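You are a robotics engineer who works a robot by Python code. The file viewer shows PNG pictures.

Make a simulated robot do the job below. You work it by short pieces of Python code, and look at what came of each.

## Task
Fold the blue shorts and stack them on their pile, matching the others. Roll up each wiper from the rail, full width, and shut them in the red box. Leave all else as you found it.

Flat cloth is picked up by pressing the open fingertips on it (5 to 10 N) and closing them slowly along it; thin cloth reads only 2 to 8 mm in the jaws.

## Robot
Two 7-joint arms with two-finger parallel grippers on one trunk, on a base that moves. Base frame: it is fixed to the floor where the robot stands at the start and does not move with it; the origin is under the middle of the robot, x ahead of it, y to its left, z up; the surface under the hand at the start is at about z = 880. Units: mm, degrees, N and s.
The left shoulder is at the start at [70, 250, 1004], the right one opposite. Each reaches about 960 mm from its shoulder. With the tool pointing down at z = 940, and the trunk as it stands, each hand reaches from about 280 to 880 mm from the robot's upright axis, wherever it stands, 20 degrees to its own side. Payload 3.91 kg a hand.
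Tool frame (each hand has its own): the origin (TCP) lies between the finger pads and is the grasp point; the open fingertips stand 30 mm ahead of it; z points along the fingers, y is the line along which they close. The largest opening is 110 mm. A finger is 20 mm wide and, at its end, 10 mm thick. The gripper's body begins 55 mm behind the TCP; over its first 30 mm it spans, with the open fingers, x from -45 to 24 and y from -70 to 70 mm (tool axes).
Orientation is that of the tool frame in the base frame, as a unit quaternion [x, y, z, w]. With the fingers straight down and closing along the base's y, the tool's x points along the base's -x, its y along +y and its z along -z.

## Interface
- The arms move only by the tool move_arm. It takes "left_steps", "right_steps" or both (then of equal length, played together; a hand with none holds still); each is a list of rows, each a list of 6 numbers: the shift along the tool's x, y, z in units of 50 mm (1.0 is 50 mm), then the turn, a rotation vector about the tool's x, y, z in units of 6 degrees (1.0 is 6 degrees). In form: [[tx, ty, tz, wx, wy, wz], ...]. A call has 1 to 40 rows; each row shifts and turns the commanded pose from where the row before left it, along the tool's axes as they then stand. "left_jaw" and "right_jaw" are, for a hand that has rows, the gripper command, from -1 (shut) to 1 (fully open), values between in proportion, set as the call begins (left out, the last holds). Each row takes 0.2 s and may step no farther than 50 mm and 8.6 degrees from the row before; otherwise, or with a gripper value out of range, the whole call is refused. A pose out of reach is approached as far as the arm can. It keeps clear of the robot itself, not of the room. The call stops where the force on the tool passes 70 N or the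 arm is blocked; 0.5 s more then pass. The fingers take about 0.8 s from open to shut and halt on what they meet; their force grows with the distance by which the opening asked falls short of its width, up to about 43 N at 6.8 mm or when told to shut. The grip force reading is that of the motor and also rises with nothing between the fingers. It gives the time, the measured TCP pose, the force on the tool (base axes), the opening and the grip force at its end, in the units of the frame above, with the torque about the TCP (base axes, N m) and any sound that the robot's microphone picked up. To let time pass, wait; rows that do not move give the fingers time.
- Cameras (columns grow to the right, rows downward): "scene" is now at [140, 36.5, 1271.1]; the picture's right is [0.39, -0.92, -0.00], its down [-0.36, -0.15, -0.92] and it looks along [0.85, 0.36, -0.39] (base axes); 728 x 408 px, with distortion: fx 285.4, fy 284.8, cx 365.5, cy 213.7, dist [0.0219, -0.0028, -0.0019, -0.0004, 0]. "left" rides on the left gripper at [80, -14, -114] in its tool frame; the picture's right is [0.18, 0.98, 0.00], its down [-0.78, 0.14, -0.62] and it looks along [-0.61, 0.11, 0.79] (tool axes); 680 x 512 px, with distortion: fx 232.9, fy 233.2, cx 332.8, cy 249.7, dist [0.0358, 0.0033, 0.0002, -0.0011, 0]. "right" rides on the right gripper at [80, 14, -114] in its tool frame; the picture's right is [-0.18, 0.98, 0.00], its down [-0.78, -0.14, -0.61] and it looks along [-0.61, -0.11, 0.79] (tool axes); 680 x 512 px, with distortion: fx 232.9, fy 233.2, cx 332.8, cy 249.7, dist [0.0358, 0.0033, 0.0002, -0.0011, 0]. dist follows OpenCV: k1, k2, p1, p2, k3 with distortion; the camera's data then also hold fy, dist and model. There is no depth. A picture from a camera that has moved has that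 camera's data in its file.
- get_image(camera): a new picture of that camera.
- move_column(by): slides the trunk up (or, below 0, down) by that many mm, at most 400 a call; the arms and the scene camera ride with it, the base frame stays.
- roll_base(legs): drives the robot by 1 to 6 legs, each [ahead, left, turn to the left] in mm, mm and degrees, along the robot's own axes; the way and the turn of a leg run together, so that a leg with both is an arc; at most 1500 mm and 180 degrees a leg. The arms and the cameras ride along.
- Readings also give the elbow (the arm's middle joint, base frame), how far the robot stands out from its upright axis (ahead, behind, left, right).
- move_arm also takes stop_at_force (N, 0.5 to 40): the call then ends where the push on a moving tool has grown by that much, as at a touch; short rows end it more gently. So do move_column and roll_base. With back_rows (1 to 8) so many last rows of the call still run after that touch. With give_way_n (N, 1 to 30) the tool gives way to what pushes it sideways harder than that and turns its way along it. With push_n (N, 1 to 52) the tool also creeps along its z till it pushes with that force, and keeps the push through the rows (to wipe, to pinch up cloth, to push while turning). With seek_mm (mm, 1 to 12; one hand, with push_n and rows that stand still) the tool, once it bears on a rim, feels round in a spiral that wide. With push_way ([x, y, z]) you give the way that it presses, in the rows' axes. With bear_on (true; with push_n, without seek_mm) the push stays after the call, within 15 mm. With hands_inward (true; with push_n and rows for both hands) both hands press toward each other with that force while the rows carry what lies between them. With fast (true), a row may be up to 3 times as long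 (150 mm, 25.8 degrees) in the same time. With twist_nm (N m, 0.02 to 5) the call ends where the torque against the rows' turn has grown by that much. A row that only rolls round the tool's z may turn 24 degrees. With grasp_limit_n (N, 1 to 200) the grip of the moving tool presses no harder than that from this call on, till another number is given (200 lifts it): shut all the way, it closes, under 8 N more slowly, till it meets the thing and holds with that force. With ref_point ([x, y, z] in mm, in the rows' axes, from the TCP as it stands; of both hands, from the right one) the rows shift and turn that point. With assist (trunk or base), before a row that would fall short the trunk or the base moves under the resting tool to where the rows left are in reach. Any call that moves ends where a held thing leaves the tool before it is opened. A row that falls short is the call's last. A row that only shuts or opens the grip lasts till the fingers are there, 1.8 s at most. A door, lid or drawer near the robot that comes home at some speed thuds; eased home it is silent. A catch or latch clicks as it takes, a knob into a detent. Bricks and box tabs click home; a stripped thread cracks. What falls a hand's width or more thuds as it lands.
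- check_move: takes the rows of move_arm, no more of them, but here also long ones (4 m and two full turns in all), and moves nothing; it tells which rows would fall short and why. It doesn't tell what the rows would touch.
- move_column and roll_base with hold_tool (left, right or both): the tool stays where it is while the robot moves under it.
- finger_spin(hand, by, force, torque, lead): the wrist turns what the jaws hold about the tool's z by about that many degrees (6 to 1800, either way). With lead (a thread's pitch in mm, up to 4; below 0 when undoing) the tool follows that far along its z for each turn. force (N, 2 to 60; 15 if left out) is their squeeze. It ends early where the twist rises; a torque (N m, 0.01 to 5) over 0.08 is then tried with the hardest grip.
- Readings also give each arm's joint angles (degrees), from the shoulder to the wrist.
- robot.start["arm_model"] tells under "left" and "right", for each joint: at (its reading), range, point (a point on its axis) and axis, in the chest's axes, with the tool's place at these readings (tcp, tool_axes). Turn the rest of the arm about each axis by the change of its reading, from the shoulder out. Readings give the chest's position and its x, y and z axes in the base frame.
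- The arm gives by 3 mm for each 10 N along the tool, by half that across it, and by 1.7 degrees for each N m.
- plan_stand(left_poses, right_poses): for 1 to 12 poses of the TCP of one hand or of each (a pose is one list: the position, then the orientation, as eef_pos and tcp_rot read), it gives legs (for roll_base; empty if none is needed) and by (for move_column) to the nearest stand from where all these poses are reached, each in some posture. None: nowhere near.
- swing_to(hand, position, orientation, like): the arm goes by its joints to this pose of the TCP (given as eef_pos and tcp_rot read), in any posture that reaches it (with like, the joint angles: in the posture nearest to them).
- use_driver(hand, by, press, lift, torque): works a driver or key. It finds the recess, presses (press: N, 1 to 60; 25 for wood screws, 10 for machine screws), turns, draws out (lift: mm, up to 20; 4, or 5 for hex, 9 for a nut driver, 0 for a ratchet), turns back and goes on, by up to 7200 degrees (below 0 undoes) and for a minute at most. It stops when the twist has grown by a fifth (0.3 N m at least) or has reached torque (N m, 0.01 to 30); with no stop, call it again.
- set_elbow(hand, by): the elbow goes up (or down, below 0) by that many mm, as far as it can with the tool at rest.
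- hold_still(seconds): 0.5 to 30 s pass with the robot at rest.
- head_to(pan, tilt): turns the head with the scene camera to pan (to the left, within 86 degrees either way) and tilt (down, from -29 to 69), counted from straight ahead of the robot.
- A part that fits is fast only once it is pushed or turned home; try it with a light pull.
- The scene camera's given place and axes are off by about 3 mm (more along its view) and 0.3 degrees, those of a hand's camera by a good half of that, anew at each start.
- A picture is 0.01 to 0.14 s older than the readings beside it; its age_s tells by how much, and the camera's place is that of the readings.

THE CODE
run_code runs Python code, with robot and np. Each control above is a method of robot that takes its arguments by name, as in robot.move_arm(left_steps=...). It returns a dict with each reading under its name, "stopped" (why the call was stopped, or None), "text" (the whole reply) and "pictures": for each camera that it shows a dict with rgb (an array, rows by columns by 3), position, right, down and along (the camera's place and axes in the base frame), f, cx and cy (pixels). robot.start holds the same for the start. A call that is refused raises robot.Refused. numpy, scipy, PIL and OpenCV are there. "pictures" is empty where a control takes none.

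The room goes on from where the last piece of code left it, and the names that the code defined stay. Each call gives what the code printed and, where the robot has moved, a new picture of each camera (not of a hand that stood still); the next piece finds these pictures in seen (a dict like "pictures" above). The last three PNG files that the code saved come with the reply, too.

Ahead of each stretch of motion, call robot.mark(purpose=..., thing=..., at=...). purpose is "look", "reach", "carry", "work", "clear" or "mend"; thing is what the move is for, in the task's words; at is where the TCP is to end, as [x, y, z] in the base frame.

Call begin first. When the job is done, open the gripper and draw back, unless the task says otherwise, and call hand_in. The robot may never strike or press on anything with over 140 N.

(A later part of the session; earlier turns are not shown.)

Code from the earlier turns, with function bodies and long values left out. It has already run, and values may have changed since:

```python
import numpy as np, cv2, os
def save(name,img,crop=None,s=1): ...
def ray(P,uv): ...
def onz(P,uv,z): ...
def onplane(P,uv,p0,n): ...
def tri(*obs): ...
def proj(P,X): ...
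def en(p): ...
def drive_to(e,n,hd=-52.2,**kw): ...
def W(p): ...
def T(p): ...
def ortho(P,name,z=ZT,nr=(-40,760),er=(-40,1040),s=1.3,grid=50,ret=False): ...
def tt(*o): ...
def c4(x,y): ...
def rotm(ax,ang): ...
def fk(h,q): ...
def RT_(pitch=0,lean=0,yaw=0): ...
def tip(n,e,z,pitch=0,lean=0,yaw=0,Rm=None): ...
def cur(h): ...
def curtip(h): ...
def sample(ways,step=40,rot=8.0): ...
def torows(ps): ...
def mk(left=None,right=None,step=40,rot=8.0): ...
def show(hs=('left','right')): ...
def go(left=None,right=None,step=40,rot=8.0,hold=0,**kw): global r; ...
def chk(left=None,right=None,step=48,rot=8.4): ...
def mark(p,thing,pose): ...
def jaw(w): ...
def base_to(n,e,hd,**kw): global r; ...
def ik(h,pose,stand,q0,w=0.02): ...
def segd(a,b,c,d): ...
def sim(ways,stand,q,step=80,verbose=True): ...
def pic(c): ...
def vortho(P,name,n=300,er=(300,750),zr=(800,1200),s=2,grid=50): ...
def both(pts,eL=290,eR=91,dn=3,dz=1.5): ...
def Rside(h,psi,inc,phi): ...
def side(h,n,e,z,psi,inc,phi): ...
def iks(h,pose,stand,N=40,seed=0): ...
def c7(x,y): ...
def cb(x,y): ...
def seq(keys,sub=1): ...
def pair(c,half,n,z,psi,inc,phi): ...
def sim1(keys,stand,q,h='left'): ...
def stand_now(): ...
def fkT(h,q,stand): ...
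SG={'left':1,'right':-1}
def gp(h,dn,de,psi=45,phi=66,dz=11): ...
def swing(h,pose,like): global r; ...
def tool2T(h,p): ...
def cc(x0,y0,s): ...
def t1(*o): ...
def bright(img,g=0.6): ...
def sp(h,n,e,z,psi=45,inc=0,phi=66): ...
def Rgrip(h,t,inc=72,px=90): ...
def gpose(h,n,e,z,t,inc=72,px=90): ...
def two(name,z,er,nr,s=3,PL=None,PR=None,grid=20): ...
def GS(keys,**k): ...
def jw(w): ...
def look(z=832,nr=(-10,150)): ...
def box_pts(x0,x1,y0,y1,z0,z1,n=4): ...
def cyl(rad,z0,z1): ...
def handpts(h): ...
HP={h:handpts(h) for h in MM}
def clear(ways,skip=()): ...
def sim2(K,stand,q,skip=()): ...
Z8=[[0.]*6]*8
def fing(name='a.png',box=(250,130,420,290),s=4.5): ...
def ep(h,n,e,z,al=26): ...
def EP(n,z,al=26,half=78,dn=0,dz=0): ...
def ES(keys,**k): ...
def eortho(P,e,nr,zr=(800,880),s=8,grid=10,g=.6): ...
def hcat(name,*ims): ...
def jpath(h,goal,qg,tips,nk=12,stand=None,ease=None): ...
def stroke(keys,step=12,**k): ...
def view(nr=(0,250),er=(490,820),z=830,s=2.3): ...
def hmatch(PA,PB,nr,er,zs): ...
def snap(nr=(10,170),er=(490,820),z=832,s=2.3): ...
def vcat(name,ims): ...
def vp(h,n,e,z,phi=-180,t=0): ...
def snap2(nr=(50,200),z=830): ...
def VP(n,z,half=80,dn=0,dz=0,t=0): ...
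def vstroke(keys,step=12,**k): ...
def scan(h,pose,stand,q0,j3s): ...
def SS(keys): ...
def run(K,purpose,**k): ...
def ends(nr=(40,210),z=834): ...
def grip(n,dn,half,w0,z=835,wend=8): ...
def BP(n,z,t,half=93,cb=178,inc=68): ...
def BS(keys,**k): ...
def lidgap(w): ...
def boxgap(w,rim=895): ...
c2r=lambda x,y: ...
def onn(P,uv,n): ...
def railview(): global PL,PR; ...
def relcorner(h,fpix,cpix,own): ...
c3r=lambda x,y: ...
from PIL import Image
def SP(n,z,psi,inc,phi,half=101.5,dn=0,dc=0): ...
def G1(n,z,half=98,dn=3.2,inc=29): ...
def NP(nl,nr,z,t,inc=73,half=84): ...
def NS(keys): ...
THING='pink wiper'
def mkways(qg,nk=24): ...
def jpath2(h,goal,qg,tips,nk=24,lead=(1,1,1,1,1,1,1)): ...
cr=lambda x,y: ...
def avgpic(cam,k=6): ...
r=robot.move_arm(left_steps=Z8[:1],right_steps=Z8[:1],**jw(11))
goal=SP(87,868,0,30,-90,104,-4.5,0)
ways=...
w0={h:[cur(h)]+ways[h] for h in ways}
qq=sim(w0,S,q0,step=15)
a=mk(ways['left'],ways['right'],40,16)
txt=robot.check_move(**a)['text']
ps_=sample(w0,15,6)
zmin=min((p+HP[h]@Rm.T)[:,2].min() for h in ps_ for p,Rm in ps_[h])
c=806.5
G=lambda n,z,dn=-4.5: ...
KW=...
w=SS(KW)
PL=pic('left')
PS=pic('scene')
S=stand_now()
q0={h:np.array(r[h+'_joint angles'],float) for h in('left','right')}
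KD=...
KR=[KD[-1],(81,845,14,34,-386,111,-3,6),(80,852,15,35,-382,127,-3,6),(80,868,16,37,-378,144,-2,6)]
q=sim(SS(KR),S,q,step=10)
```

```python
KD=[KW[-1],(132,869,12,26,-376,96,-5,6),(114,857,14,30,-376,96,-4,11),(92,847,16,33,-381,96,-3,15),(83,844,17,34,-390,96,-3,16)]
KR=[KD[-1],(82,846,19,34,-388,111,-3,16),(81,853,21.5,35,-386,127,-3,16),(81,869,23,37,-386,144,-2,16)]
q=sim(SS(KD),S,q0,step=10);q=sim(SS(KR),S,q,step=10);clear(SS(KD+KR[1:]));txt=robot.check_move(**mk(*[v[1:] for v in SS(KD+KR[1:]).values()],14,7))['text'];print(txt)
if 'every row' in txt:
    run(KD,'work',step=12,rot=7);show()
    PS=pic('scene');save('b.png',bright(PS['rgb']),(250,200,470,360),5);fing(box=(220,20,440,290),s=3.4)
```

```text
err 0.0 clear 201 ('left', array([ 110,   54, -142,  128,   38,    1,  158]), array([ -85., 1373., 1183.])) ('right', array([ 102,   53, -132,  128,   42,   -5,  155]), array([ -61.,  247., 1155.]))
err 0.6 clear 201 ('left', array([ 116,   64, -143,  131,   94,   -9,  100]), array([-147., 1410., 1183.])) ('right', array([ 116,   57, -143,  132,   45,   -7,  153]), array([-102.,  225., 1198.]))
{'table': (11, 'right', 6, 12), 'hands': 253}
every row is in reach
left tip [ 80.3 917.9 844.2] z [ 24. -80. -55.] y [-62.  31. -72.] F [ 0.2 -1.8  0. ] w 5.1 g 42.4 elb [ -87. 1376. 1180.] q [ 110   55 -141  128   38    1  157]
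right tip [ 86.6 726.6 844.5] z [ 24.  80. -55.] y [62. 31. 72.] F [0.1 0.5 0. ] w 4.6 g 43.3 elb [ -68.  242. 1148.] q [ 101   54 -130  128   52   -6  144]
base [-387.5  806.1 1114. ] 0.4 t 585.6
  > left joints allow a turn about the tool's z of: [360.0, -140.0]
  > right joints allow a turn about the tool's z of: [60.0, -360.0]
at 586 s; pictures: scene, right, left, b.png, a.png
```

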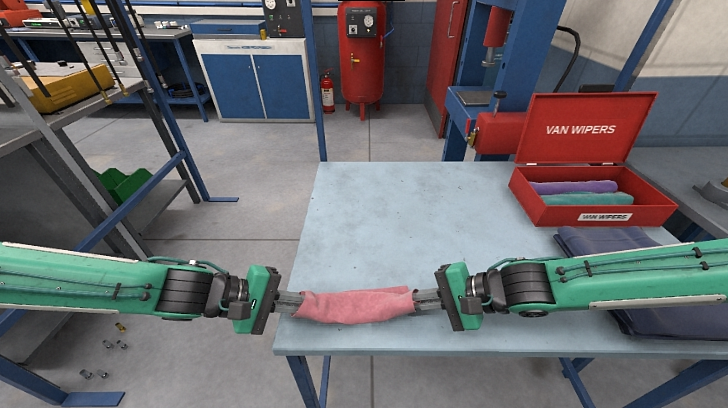

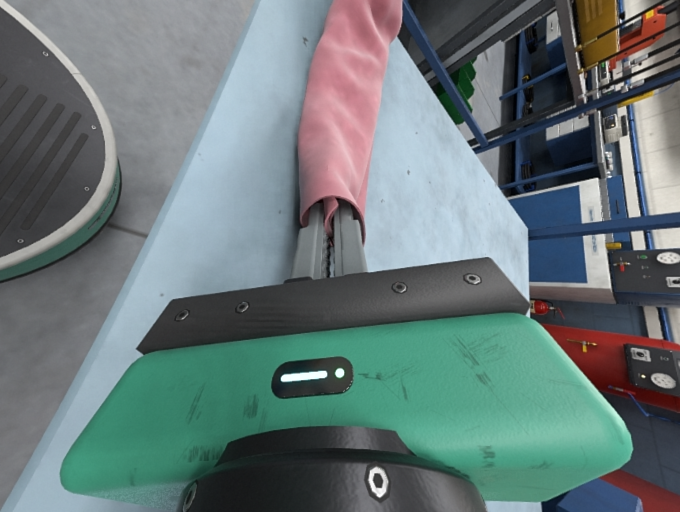

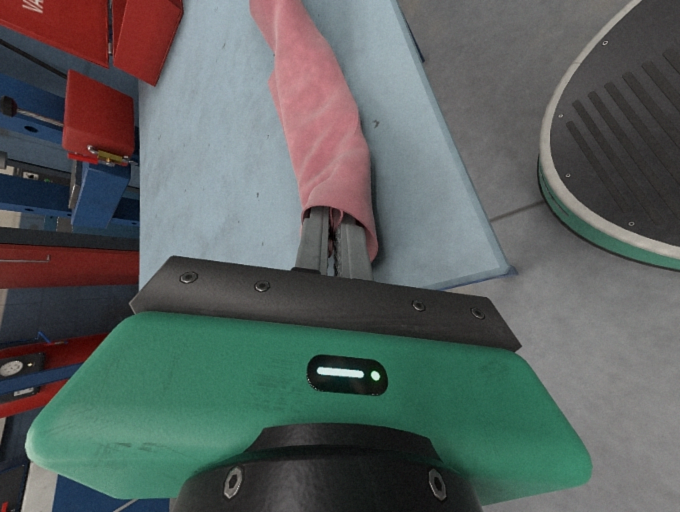

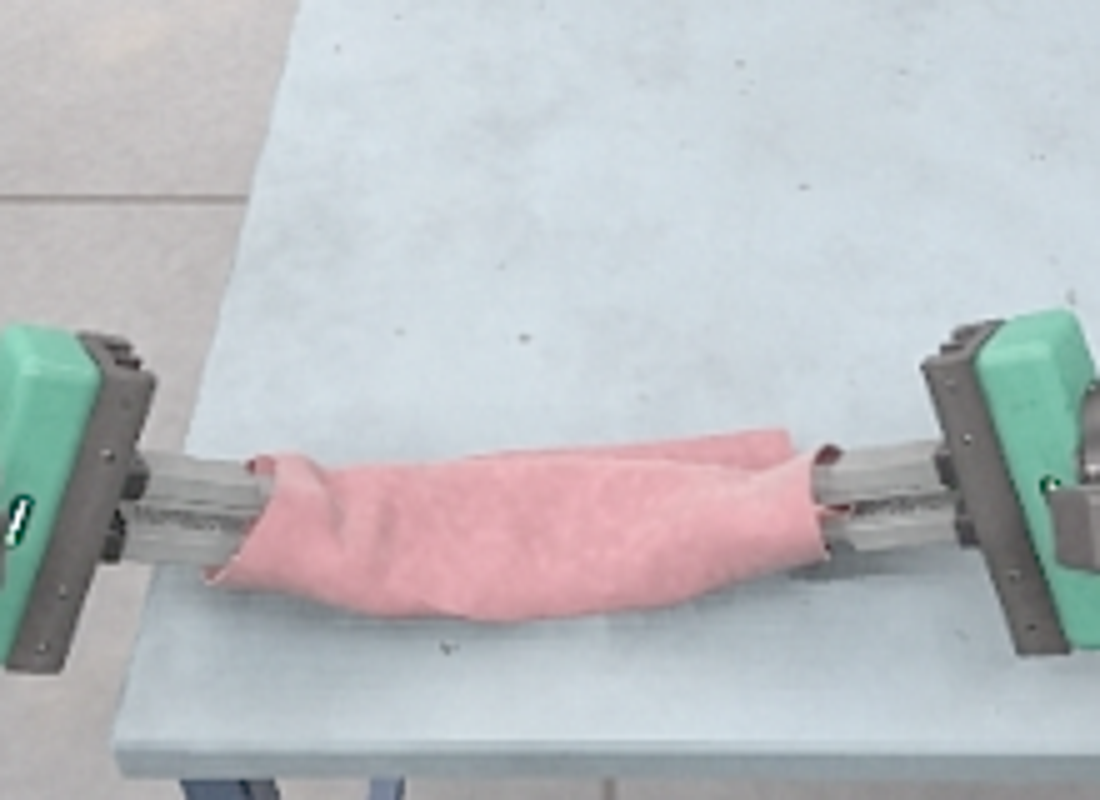

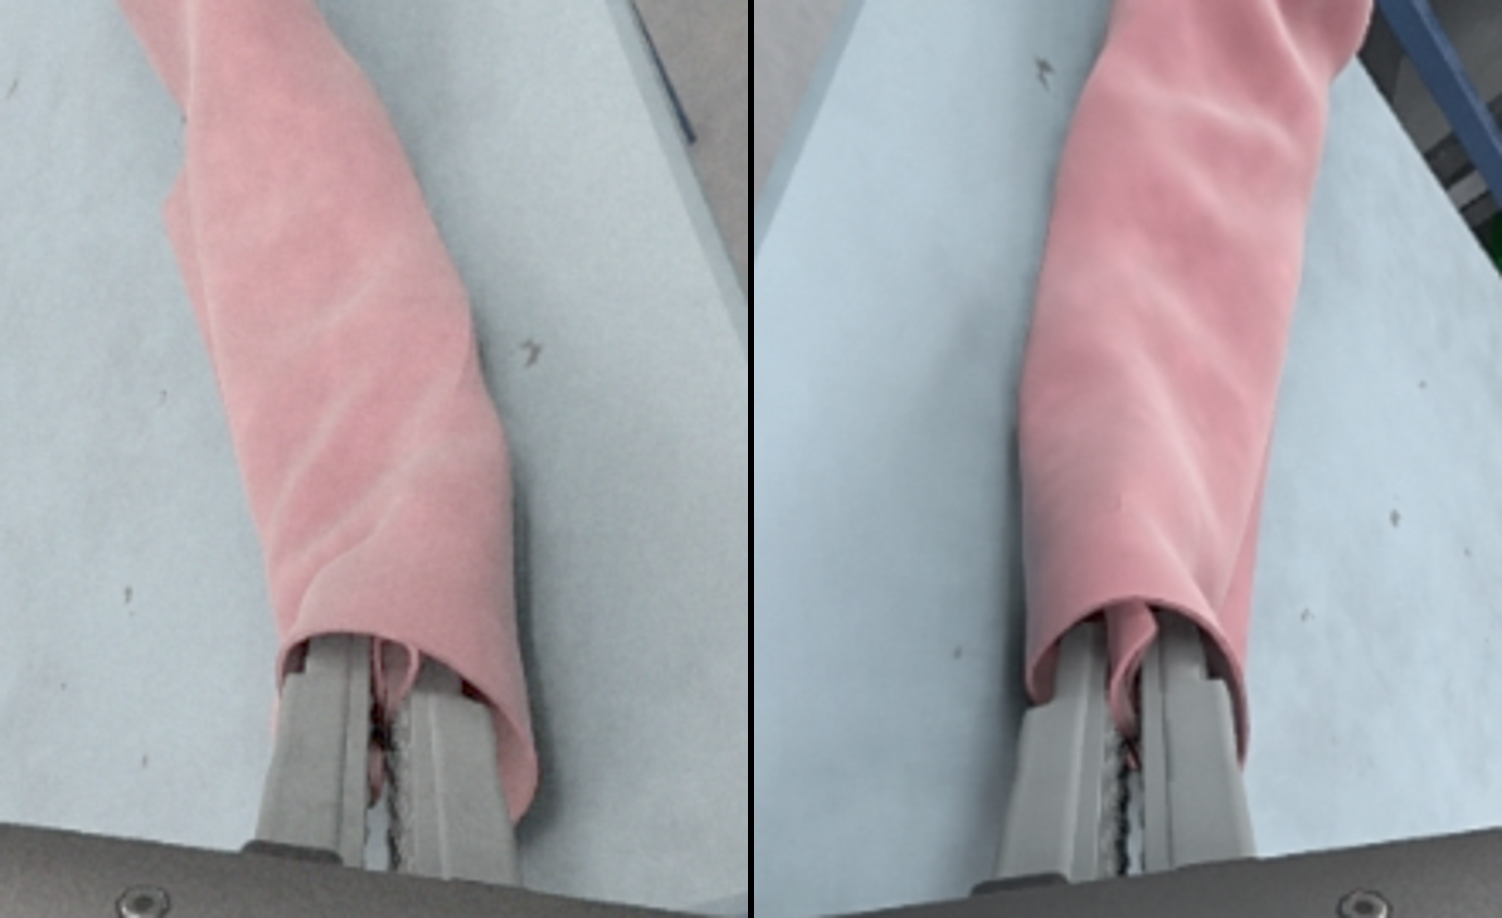

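```python
KE=[KD[-1],(92,844,18,33,-414,96,-3,14)]
KR=[KE[-1],(90,846,19.5,33,-412,112,-3,14),(88,852,21,34,-410,130,-3,14),(86,868,22,37,-410,150,-2,14)]
q0={h:np.array(r[h+'_joint angles'],float) for h in('left','right')};q=sim(SS(KE),S,q0,step=10);q=sim(SS(KR),S,q,step=10);clear(SS(KE+KR[1:]))
txt=robot.check_move(**mk(*[v[1:] for v in SS(KE+KR[1:]).values()],14,7))['text'];print(txt)
if 'every row' in txt:
    run(KE,'work',step=10,rot=7)
    wl=SS(KR)['left'][1:];mark('clear',THING,wl[-1])
    r=robot.move_arm(left_steps=Z8[:1],left_jaw=jaw(12))
    go(left=wl,step=15,rot=7);show()
    PS=pic('scene');save('b.png',bright(PS['rgb']),(240,200,460,360),5);fing(box=(180,20,480,290),s=2.6)
```

```text
err 0.0 clear 201 ('left', array([ 108,   54, -140,  127,   51,    1,  169]), array([ -84., 1373., 1175.])) ('right', array([  96,   55, -125,  126,   62,   -8,  157]), array([ -72.,  236., 1129.]))
err 4.7 clear 202 ('left', array([ 105,   69, -129,  130,   98,  -16,  116]), array([-163., 1423., 1144.])) ('right', array([ 116,   58, -143,  131,   71,   -6,  150]), array([-108.,  221., 1197.]))
{'table': (11, 'right', 0, 10), 'hands': 256}
left hand would fall short: row 8, 9 (row 8: joint 3, 7 at its end (1 is at the shoulder); short by 14.0 mm and 1.0 degrees; another posture of the arm reaches the last pose; with assist the robot looks for a place from which the rows are in reach)
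at 586 s; pictures: scene
```

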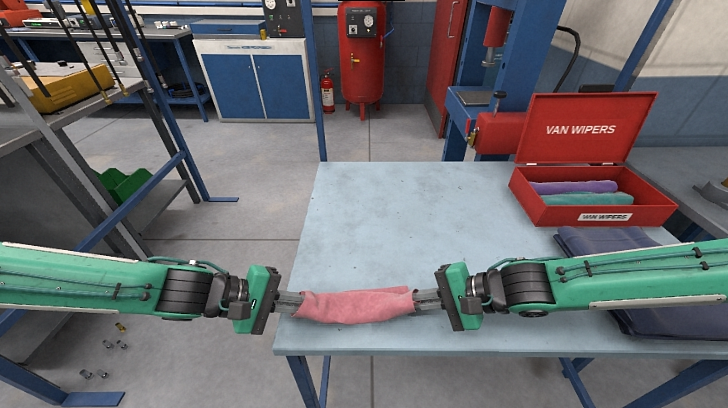

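```python
for dps in(2,3.5,5):
    KE=[KD[-1],(92,844,18+dps,33,-414,96,-3,14)]
    KR=[KE[-1],(90,846,20.5+dps,33,-412,112,-3,14),(88,852,23+dps,34,-411,130,-3,14),(86,868,24+dps,37,-412,150,-2,14)]
    q=sim(SS(KE),S,q0,step=10);q=sim(SS(KR),S,q,step=10)
    print(dps,robot.check_move(**mk(*[v[1:] for v in SS(KE+KR[1:]).values()],14,7))['text'])
```

```text
err 0.0 clear 200 ('left', array([ 104,   57, -135,  128,   50,   -3,  170]), array([ -93., 1383., 1156.])) ('right', array([  90,   57, -118,  127,   57,  -12,  162]), array([ -82.,  229., 1107.]))
err 0.1 clear 200 ('left', array([ 119,   62, -147,  132,   69,   -6,  153]), array([-143., 1405., 1196.])) ('right', array([  98,   66, -122,  133,   64,  -18,  156]), array([-134.,  197., 1131.]))
2 every row is in reach
err 0.0 clear 198 ('left', array([ 100,   59, -130,  128,   48,   -6,  171]), array([-100., 1389., 1142.])) ('right', array([  87,   58, -114,  128,   53,  -14,  165]), array([ -87.,  226., 1095.]))
err 0.0 clear 198 ('left', array([ 118,   63, -146,  132,   56,   -7,  167]), array([-144., 1407., 1192.])) ('right', array([  94,   67, -117,  133,   60,  -20,  160]), array([-138.,  195., 1119.]))
3.5 every row is in reach
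err 0.0 clear 196 ('left', array([  96,   60, -126,  129,   47,   -9,  172]), array([-107., 1394., 1128.])) ('right', array([  84,   59, -111,  129,   49,  -16,  169]), array([ -91.,  223., 1084.]))
err 0.0 clear 196 ('left', array([ 113,   66, -140,  133,   57,  -11,  165]), array([-154., 1415., 1171.])) ('right', array([  91,   67, -114,  134,   57,  -22,  163]), array([-141.,  194., 1110.]))
5 every row is in reach
at 586 s; pictures: scene
```

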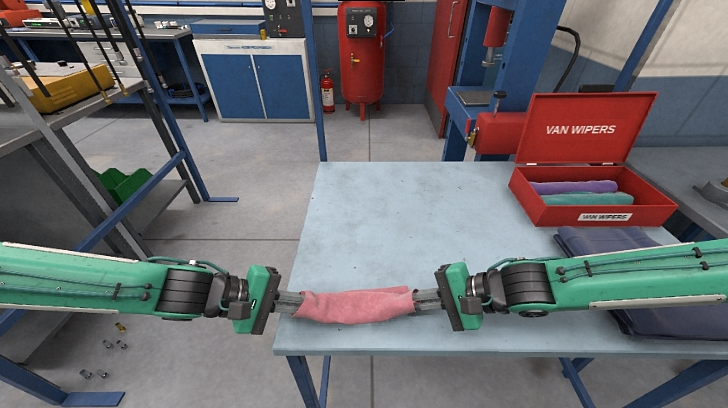

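```python
dps=3
KE=[KD[-1],(92,844,18+dps,33,-414,96,-3,14)]
KR=[KE[-1],(90,846,20.5+dps,33,-412,112,-3,14),(88,852,23+dps,34,-411,130,-3,14),(86,868,24+dps,37,-412,150,-2,14)]
run(KE,'work',step=10,rot=7)
wl=SS(KR)['left'][1:];mark('clear',THING,wl[-1])
r=robot.move_arm(left_steps=Z8[:1],left_jaw=jaw(12))
go(left=wl,step=15,rot=7);show()
PS=pic('scene');save('b.png',bright(PS['rgb']),(240,200,460,360),5);fing(box=(180,20,480,290),s=2.6)
```

```text
left tip [ 82.9 970.9 868.6] z [ 36. -72. -60.] y [-87.  -3. -49.] F [ 0.3 -0.6  0.5] w 12.2 g 0.1 elb [-179. 1430. 1119.] q [  96   72 -119  133   77  -19  140]
right tip [ 94.2 724.2 844.2] z [ 30.  78. -55.] y [87.  1. 49.] F [-0.1  0.1 -0.1] w 4.6 g 42.7 elb [ -95.  222. 1082.] q [  84   59 -110  129   59  -17  158]
base [-387.5  806.  1112.3] 0.4 t 589.1
  > left joints allow a turn about the tool's z of: [340.0, -30.0]
at 589 s; pictures: scene, right, left, b.png, a.png
```

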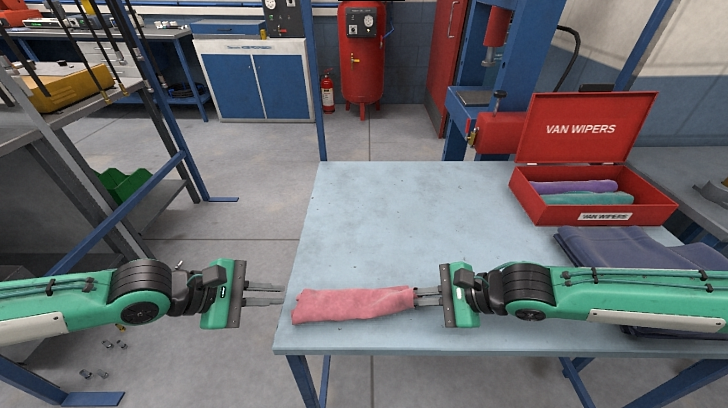

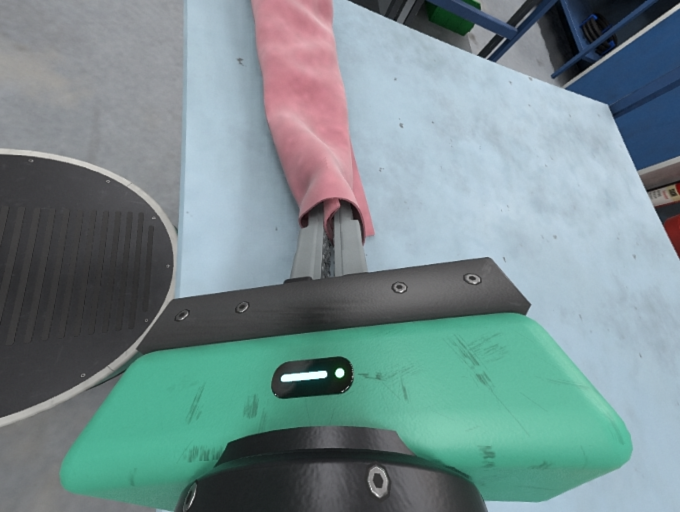

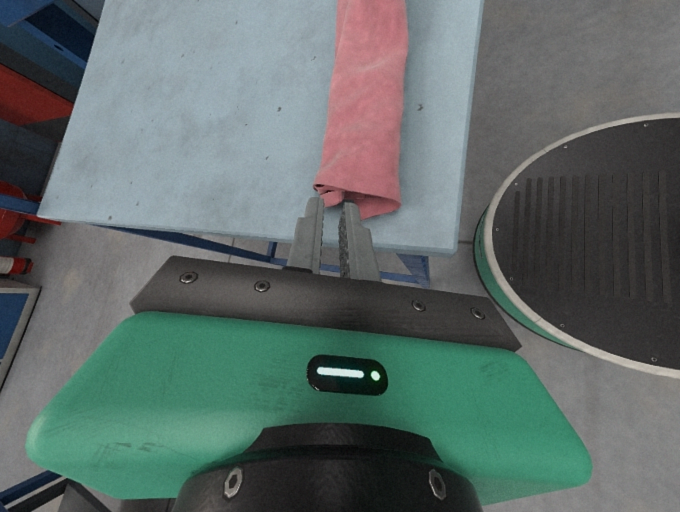

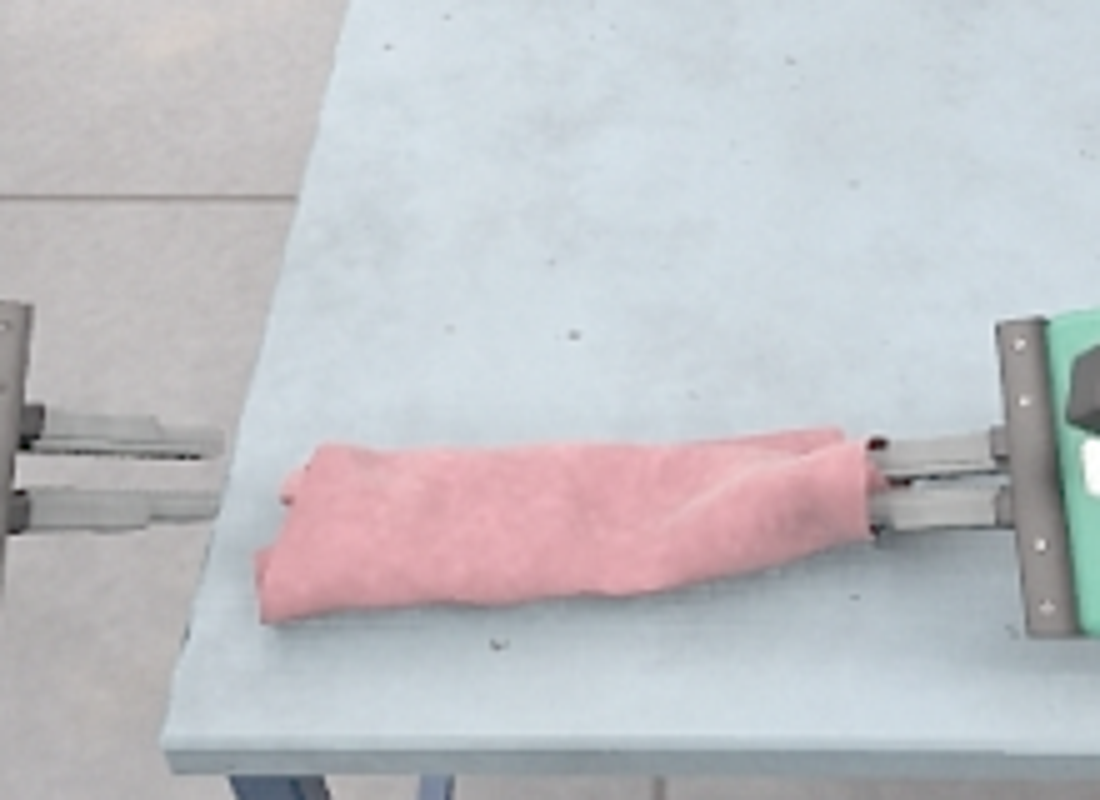

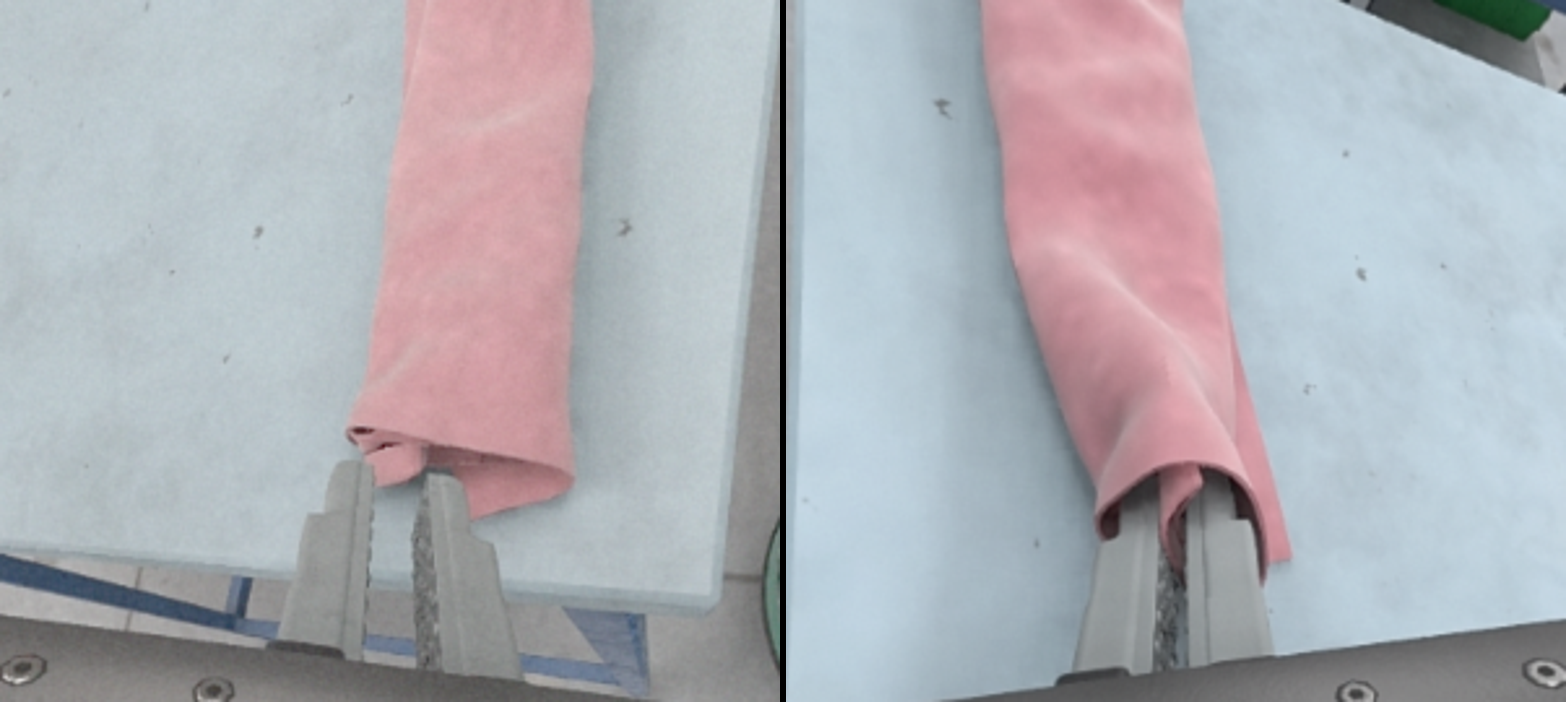

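```python
import inspect
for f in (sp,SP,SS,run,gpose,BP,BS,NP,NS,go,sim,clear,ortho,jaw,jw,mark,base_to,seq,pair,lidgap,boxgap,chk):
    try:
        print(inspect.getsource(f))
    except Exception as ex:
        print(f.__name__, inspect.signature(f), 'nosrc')
print(KR)
show(r)
```

```text
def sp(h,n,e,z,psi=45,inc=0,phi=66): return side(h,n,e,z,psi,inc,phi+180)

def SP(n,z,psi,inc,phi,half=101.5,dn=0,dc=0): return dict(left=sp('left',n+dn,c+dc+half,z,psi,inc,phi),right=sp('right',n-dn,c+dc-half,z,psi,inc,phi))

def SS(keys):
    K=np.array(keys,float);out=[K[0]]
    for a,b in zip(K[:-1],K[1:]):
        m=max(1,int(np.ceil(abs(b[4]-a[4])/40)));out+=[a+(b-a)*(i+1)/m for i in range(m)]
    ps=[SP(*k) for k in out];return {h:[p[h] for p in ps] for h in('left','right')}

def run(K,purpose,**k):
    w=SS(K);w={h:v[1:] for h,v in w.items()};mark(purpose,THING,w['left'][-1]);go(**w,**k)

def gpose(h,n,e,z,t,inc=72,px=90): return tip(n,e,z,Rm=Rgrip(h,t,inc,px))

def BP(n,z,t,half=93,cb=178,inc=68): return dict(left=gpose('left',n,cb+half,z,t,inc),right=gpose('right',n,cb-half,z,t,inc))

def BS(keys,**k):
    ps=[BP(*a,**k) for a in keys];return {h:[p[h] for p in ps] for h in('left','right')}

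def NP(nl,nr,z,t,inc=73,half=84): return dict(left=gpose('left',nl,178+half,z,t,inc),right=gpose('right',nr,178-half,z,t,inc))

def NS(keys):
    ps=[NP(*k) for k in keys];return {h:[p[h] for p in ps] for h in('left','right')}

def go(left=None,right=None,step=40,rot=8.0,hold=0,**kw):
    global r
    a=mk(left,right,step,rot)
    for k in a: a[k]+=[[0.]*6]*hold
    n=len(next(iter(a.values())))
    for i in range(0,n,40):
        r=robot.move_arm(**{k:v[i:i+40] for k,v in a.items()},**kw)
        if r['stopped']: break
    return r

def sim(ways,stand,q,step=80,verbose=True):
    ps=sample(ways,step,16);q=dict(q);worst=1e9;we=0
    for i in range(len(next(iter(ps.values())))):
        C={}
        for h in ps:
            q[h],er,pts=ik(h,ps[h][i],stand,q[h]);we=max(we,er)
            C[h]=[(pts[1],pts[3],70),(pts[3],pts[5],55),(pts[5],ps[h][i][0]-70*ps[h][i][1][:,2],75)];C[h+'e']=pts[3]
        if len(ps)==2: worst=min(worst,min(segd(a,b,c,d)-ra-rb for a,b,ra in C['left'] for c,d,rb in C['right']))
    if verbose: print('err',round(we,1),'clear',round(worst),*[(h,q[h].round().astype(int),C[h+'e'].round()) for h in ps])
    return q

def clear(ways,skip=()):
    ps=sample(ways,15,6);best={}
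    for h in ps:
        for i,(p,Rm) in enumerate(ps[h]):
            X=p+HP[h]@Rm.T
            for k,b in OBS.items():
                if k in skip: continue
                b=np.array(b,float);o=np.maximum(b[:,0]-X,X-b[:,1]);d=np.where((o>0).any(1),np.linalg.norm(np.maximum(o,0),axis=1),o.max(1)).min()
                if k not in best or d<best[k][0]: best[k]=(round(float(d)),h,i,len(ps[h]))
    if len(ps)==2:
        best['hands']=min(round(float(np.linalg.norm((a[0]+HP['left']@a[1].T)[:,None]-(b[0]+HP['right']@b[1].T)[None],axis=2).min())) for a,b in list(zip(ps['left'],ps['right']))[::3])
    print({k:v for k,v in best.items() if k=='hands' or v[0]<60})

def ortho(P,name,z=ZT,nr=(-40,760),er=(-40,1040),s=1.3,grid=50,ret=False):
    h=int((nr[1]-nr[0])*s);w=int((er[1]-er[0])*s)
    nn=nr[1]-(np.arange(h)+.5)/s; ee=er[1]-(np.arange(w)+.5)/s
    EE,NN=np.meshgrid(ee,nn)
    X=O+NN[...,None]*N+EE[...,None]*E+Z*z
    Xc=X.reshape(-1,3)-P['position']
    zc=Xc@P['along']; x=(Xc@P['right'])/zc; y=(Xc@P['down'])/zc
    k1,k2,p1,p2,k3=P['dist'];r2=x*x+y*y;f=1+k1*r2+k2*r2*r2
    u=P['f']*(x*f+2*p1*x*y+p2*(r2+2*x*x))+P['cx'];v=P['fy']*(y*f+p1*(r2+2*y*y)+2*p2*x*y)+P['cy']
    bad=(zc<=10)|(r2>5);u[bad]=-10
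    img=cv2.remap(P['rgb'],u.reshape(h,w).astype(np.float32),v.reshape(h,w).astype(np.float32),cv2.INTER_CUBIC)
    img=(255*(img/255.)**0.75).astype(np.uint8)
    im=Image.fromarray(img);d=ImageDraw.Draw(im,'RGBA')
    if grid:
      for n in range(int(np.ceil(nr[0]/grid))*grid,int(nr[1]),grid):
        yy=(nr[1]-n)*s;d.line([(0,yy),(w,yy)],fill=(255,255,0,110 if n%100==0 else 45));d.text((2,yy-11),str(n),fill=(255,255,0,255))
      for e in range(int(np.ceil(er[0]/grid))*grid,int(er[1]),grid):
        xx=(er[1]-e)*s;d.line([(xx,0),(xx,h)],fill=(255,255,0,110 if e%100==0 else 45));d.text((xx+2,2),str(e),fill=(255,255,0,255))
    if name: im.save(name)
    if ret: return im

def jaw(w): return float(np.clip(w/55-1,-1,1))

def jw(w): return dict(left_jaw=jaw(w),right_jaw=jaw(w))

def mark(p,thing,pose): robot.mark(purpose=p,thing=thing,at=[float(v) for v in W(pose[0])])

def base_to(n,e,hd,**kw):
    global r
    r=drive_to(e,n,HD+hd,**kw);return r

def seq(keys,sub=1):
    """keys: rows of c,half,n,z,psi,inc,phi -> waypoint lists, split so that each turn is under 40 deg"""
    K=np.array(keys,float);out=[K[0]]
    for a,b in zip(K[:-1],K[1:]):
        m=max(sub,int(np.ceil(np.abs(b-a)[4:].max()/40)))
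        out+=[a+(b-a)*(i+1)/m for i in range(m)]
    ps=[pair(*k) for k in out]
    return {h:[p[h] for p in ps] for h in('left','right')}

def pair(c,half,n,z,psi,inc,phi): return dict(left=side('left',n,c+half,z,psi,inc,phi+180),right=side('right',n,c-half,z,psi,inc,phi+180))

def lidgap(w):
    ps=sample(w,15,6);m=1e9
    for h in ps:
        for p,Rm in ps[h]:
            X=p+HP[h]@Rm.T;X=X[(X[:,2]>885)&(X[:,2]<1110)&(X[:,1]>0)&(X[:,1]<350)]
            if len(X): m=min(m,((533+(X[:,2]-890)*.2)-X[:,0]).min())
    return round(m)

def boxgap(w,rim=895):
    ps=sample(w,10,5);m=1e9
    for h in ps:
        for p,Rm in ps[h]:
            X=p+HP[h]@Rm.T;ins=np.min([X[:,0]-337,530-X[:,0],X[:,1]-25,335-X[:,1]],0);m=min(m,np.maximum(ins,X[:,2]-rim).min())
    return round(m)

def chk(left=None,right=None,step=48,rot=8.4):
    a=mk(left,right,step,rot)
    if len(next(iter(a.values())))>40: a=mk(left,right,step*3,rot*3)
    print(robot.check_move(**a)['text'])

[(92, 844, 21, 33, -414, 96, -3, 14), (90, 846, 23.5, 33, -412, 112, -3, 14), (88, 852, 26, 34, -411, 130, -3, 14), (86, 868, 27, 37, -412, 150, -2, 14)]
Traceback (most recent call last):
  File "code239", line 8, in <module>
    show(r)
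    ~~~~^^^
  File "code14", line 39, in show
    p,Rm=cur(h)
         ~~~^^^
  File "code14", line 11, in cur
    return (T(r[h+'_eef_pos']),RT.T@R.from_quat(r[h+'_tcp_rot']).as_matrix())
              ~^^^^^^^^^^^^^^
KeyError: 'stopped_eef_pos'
at 589 s; pictures: none, as the robot has not moved
```

```python
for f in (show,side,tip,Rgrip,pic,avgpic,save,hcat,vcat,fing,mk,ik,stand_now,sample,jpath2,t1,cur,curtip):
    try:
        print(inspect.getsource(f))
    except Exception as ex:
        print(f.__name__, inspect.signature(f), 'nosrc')
Ps={k:avgpic(k) for k in ('scene','left','right')}
a=ortho(Ps['scene'],None,z=845,nr=(-20,220),er=(620,1020),s=2.5,ret=True);a.save('a.png')
Image.fromarray(Ps['scene']['rgb']).resize((1456,816),Image.BICUBIC).save('b.png')
hcat([Image.fromarray(Ps[k]['rgb']) for k in('left','right')]).save('c.png')
```

```text
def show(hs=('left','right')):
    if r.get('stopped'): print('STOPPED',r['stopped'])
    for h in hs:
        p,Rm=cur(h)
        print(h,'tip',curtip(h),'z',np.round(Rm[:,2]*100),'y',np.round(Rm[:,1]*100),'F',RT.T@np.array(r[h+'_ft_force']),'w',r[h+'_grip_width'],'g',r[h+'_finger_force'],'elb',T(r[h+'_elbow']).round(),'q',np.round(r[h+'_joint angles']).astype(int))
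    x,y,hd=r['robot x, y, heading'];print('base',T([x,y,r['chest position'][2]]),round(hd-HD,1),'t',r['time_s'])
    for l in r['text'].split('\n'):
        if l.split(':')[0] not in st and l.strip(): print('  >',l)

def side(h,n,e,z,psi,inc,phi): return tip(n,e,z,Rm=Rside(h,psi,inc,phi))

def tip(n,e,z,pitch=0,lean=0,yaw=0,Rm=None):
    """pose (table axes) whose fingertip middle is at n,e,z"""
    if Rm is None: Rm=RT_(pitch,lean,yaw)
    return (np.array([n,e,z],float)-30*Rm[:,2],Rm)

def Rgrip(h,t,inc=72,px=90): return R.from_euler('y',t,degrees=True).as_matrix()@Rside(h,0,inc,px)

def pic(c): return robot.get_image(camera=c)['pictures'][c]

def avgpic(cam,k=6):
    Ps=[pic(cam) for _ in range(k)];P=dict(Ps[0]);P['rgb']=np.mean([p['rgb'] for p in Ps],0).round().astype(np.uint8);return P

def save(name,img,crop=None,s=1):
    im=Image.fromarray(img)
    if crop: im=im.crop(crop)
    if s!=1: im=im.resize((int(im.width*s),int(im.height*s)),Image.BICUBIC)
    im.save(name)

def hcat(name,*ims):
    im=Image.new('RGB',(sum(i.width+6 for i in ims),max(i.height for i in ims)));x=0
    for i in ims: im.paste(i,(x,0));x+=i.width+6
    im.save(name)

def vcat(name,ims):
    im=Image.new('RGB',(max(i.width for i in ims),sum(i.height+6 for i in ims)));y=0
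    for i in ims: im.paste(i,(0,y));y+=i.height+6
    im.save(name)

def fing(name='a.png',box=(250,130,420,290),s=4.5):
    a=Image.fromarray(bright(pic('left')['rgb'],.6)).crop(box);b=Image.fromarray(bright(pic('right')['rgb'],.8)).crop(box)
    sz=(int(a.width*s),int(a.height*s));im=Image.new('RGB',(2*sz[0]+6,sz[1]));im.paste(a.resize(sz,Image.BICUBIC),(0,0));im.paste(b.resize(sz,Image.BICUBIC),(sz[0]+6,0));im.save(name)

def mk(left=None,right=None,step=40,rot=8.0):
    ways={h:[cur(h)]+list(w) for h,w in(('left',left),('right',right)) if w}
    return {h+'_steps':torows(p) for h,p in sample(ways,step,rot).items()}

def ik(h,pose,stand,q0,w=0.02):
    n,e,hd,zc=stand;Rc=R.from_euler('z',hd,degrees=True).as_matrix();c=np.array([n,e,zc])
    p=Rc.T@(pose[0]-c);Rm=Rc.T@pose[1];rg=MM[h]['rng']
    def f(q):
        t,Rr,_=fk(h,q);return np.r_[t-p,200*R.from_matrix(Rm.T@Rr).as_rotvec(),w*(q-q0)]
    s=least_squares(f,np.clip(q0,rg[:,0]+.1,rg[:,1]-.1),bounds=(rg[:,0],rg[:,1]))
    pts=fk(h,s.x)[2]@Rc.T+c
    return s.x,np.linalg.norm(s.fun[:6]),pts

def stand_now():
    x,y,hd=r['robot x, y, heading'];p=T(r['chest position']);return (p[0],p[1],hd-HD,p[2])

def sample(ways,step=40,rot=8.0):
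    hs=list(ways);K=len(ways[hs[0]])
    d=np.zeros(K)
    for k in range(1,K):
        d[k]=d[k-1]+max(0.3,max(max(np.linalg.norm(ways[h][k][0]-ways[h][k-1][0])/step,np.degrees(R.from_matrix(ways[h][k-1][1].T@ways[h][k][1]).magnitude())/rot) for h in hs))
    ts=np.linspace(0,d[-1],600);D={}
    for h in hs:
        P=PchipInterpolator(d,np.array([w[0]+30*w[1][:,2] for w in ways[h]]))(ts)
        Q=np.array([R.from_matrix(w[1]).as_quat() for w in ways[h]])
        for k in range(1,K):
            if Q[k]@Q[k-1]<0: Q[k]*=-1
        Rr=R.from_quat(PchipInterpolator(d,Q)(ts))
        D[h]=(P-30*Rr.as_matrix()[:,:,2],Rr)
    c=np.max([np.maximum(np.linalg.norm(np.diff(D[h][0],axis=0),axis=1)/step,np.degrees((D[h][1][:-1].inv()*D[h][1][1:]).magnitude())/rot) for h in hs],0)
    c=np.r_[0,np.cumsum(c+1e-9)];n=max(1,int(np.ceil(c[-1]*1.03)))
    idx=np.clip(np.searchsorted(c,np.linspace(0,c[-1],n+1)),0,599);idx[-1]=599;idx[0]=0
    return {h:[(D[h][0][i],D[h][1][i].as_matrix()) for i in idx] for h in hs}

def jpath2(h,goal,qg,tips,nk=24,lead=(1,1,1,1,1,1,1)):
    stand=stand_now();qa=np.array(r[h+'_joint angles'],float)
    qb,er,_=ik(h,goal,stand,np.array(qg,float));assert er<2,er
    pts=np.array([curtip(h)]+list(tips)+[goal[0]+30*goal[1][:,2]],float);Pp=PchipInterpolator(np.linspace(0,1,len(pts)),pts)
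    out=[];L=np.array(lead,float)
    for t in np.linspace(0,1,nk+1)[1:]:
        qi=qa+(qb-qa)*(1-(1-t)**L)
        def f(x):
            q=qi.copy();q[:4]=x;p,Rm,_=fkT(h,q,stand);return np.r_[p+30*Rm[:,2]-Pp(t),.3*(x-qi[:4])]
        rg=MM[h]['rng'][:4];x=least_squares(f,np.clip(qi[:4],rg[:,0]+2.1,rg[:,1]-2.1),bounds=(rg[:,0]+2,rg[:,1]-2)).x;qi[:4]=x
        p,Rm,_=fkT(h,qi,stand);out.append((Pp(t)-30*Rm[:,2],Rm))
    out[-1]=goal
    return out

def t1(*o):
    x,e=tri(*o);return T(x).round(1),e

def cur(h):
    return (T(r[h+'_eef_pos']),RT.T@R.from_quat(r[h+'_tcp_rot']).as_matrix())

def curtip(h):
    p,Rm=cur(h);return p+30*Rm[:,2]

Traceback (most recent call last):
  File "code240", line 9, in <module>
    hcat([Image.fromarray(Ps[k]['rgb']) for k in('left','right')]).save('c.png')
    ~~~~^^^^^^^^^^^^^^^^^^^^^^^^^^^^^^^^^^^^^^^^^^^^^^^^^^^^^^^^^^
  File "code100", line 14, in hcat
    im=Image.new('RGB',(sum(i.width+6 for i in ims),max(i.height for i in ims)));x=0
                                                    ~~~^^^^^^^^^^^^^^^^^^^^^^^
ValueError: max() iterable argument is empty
at 589 s; pictures: a.png, b.png
```

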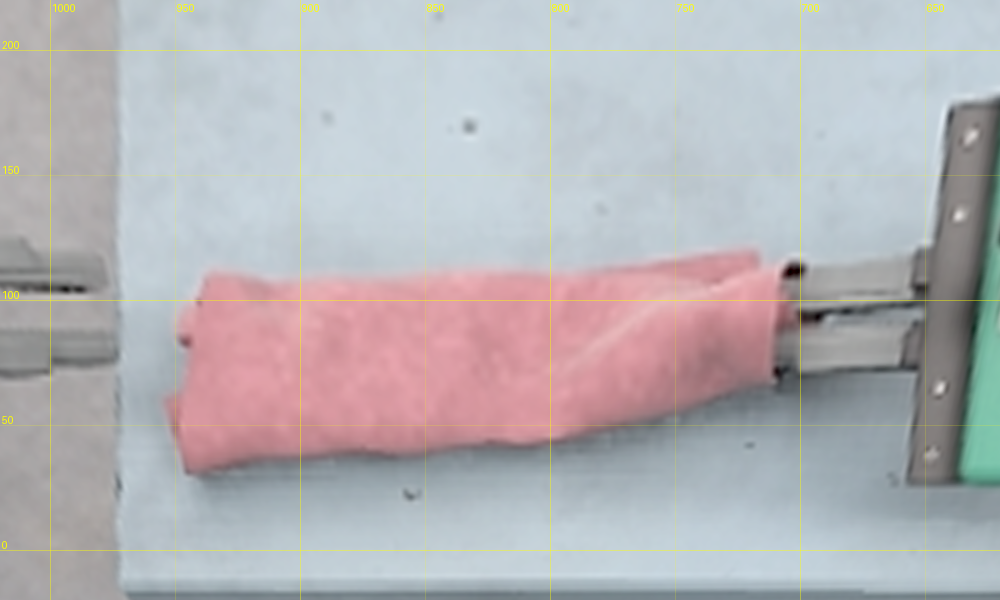

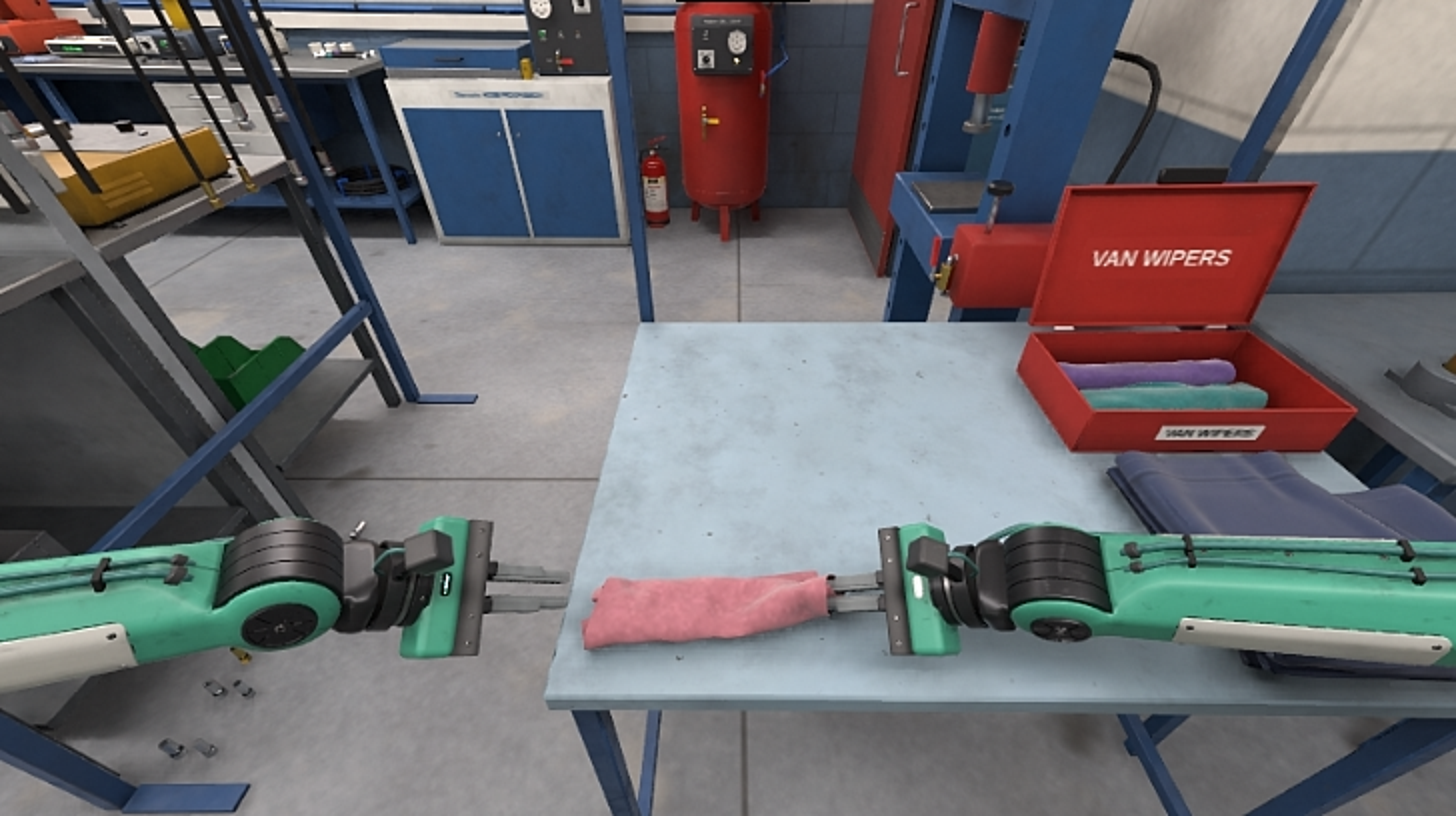

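```python
hcat('a.png',*[Image.fromarray(bright(Ps[k]['rgb'],.75)).crop((150,60,520,400)).resize((925,850),Image.BICUBIC) for k in('left','right')])
show()
hcat('b.png',ortho(Ps['left'],None,z=835,nr=(0,170),er=(780,1000),s=4,grid=20,ret=True),ortho(Ps['right'],None,z=835,nr=(0,170),er=(660,880),s=4,grid=20,ret=True))
```

```text
left tip [ 82.9 970.9 868.6] z [ 36. -72. -60.] y [-87.  -3. -49.] F [ 0.3 -0.6  0.5] w 12.2 g 0.1 elb [-179. 1430. 1119.] q [  96   72 -119  133   77  -19  140]
right tip [ 94.2 724.2 844.2] z [ 30.  78. -55.] y [87.  1. 49.] F [-0.1  0.1 -0.1] w 4.6 g 42.7 elb [ -95.  222. 1082.] q [  84   59 -110  129   59  -17  158]
base [-387.5  806.  1112.3] 0.4 t 589.1
  > left joints allow a turn about the tool's z of: [340.0, -30.0]
at 589 s; pictures: a.png, b.png
```

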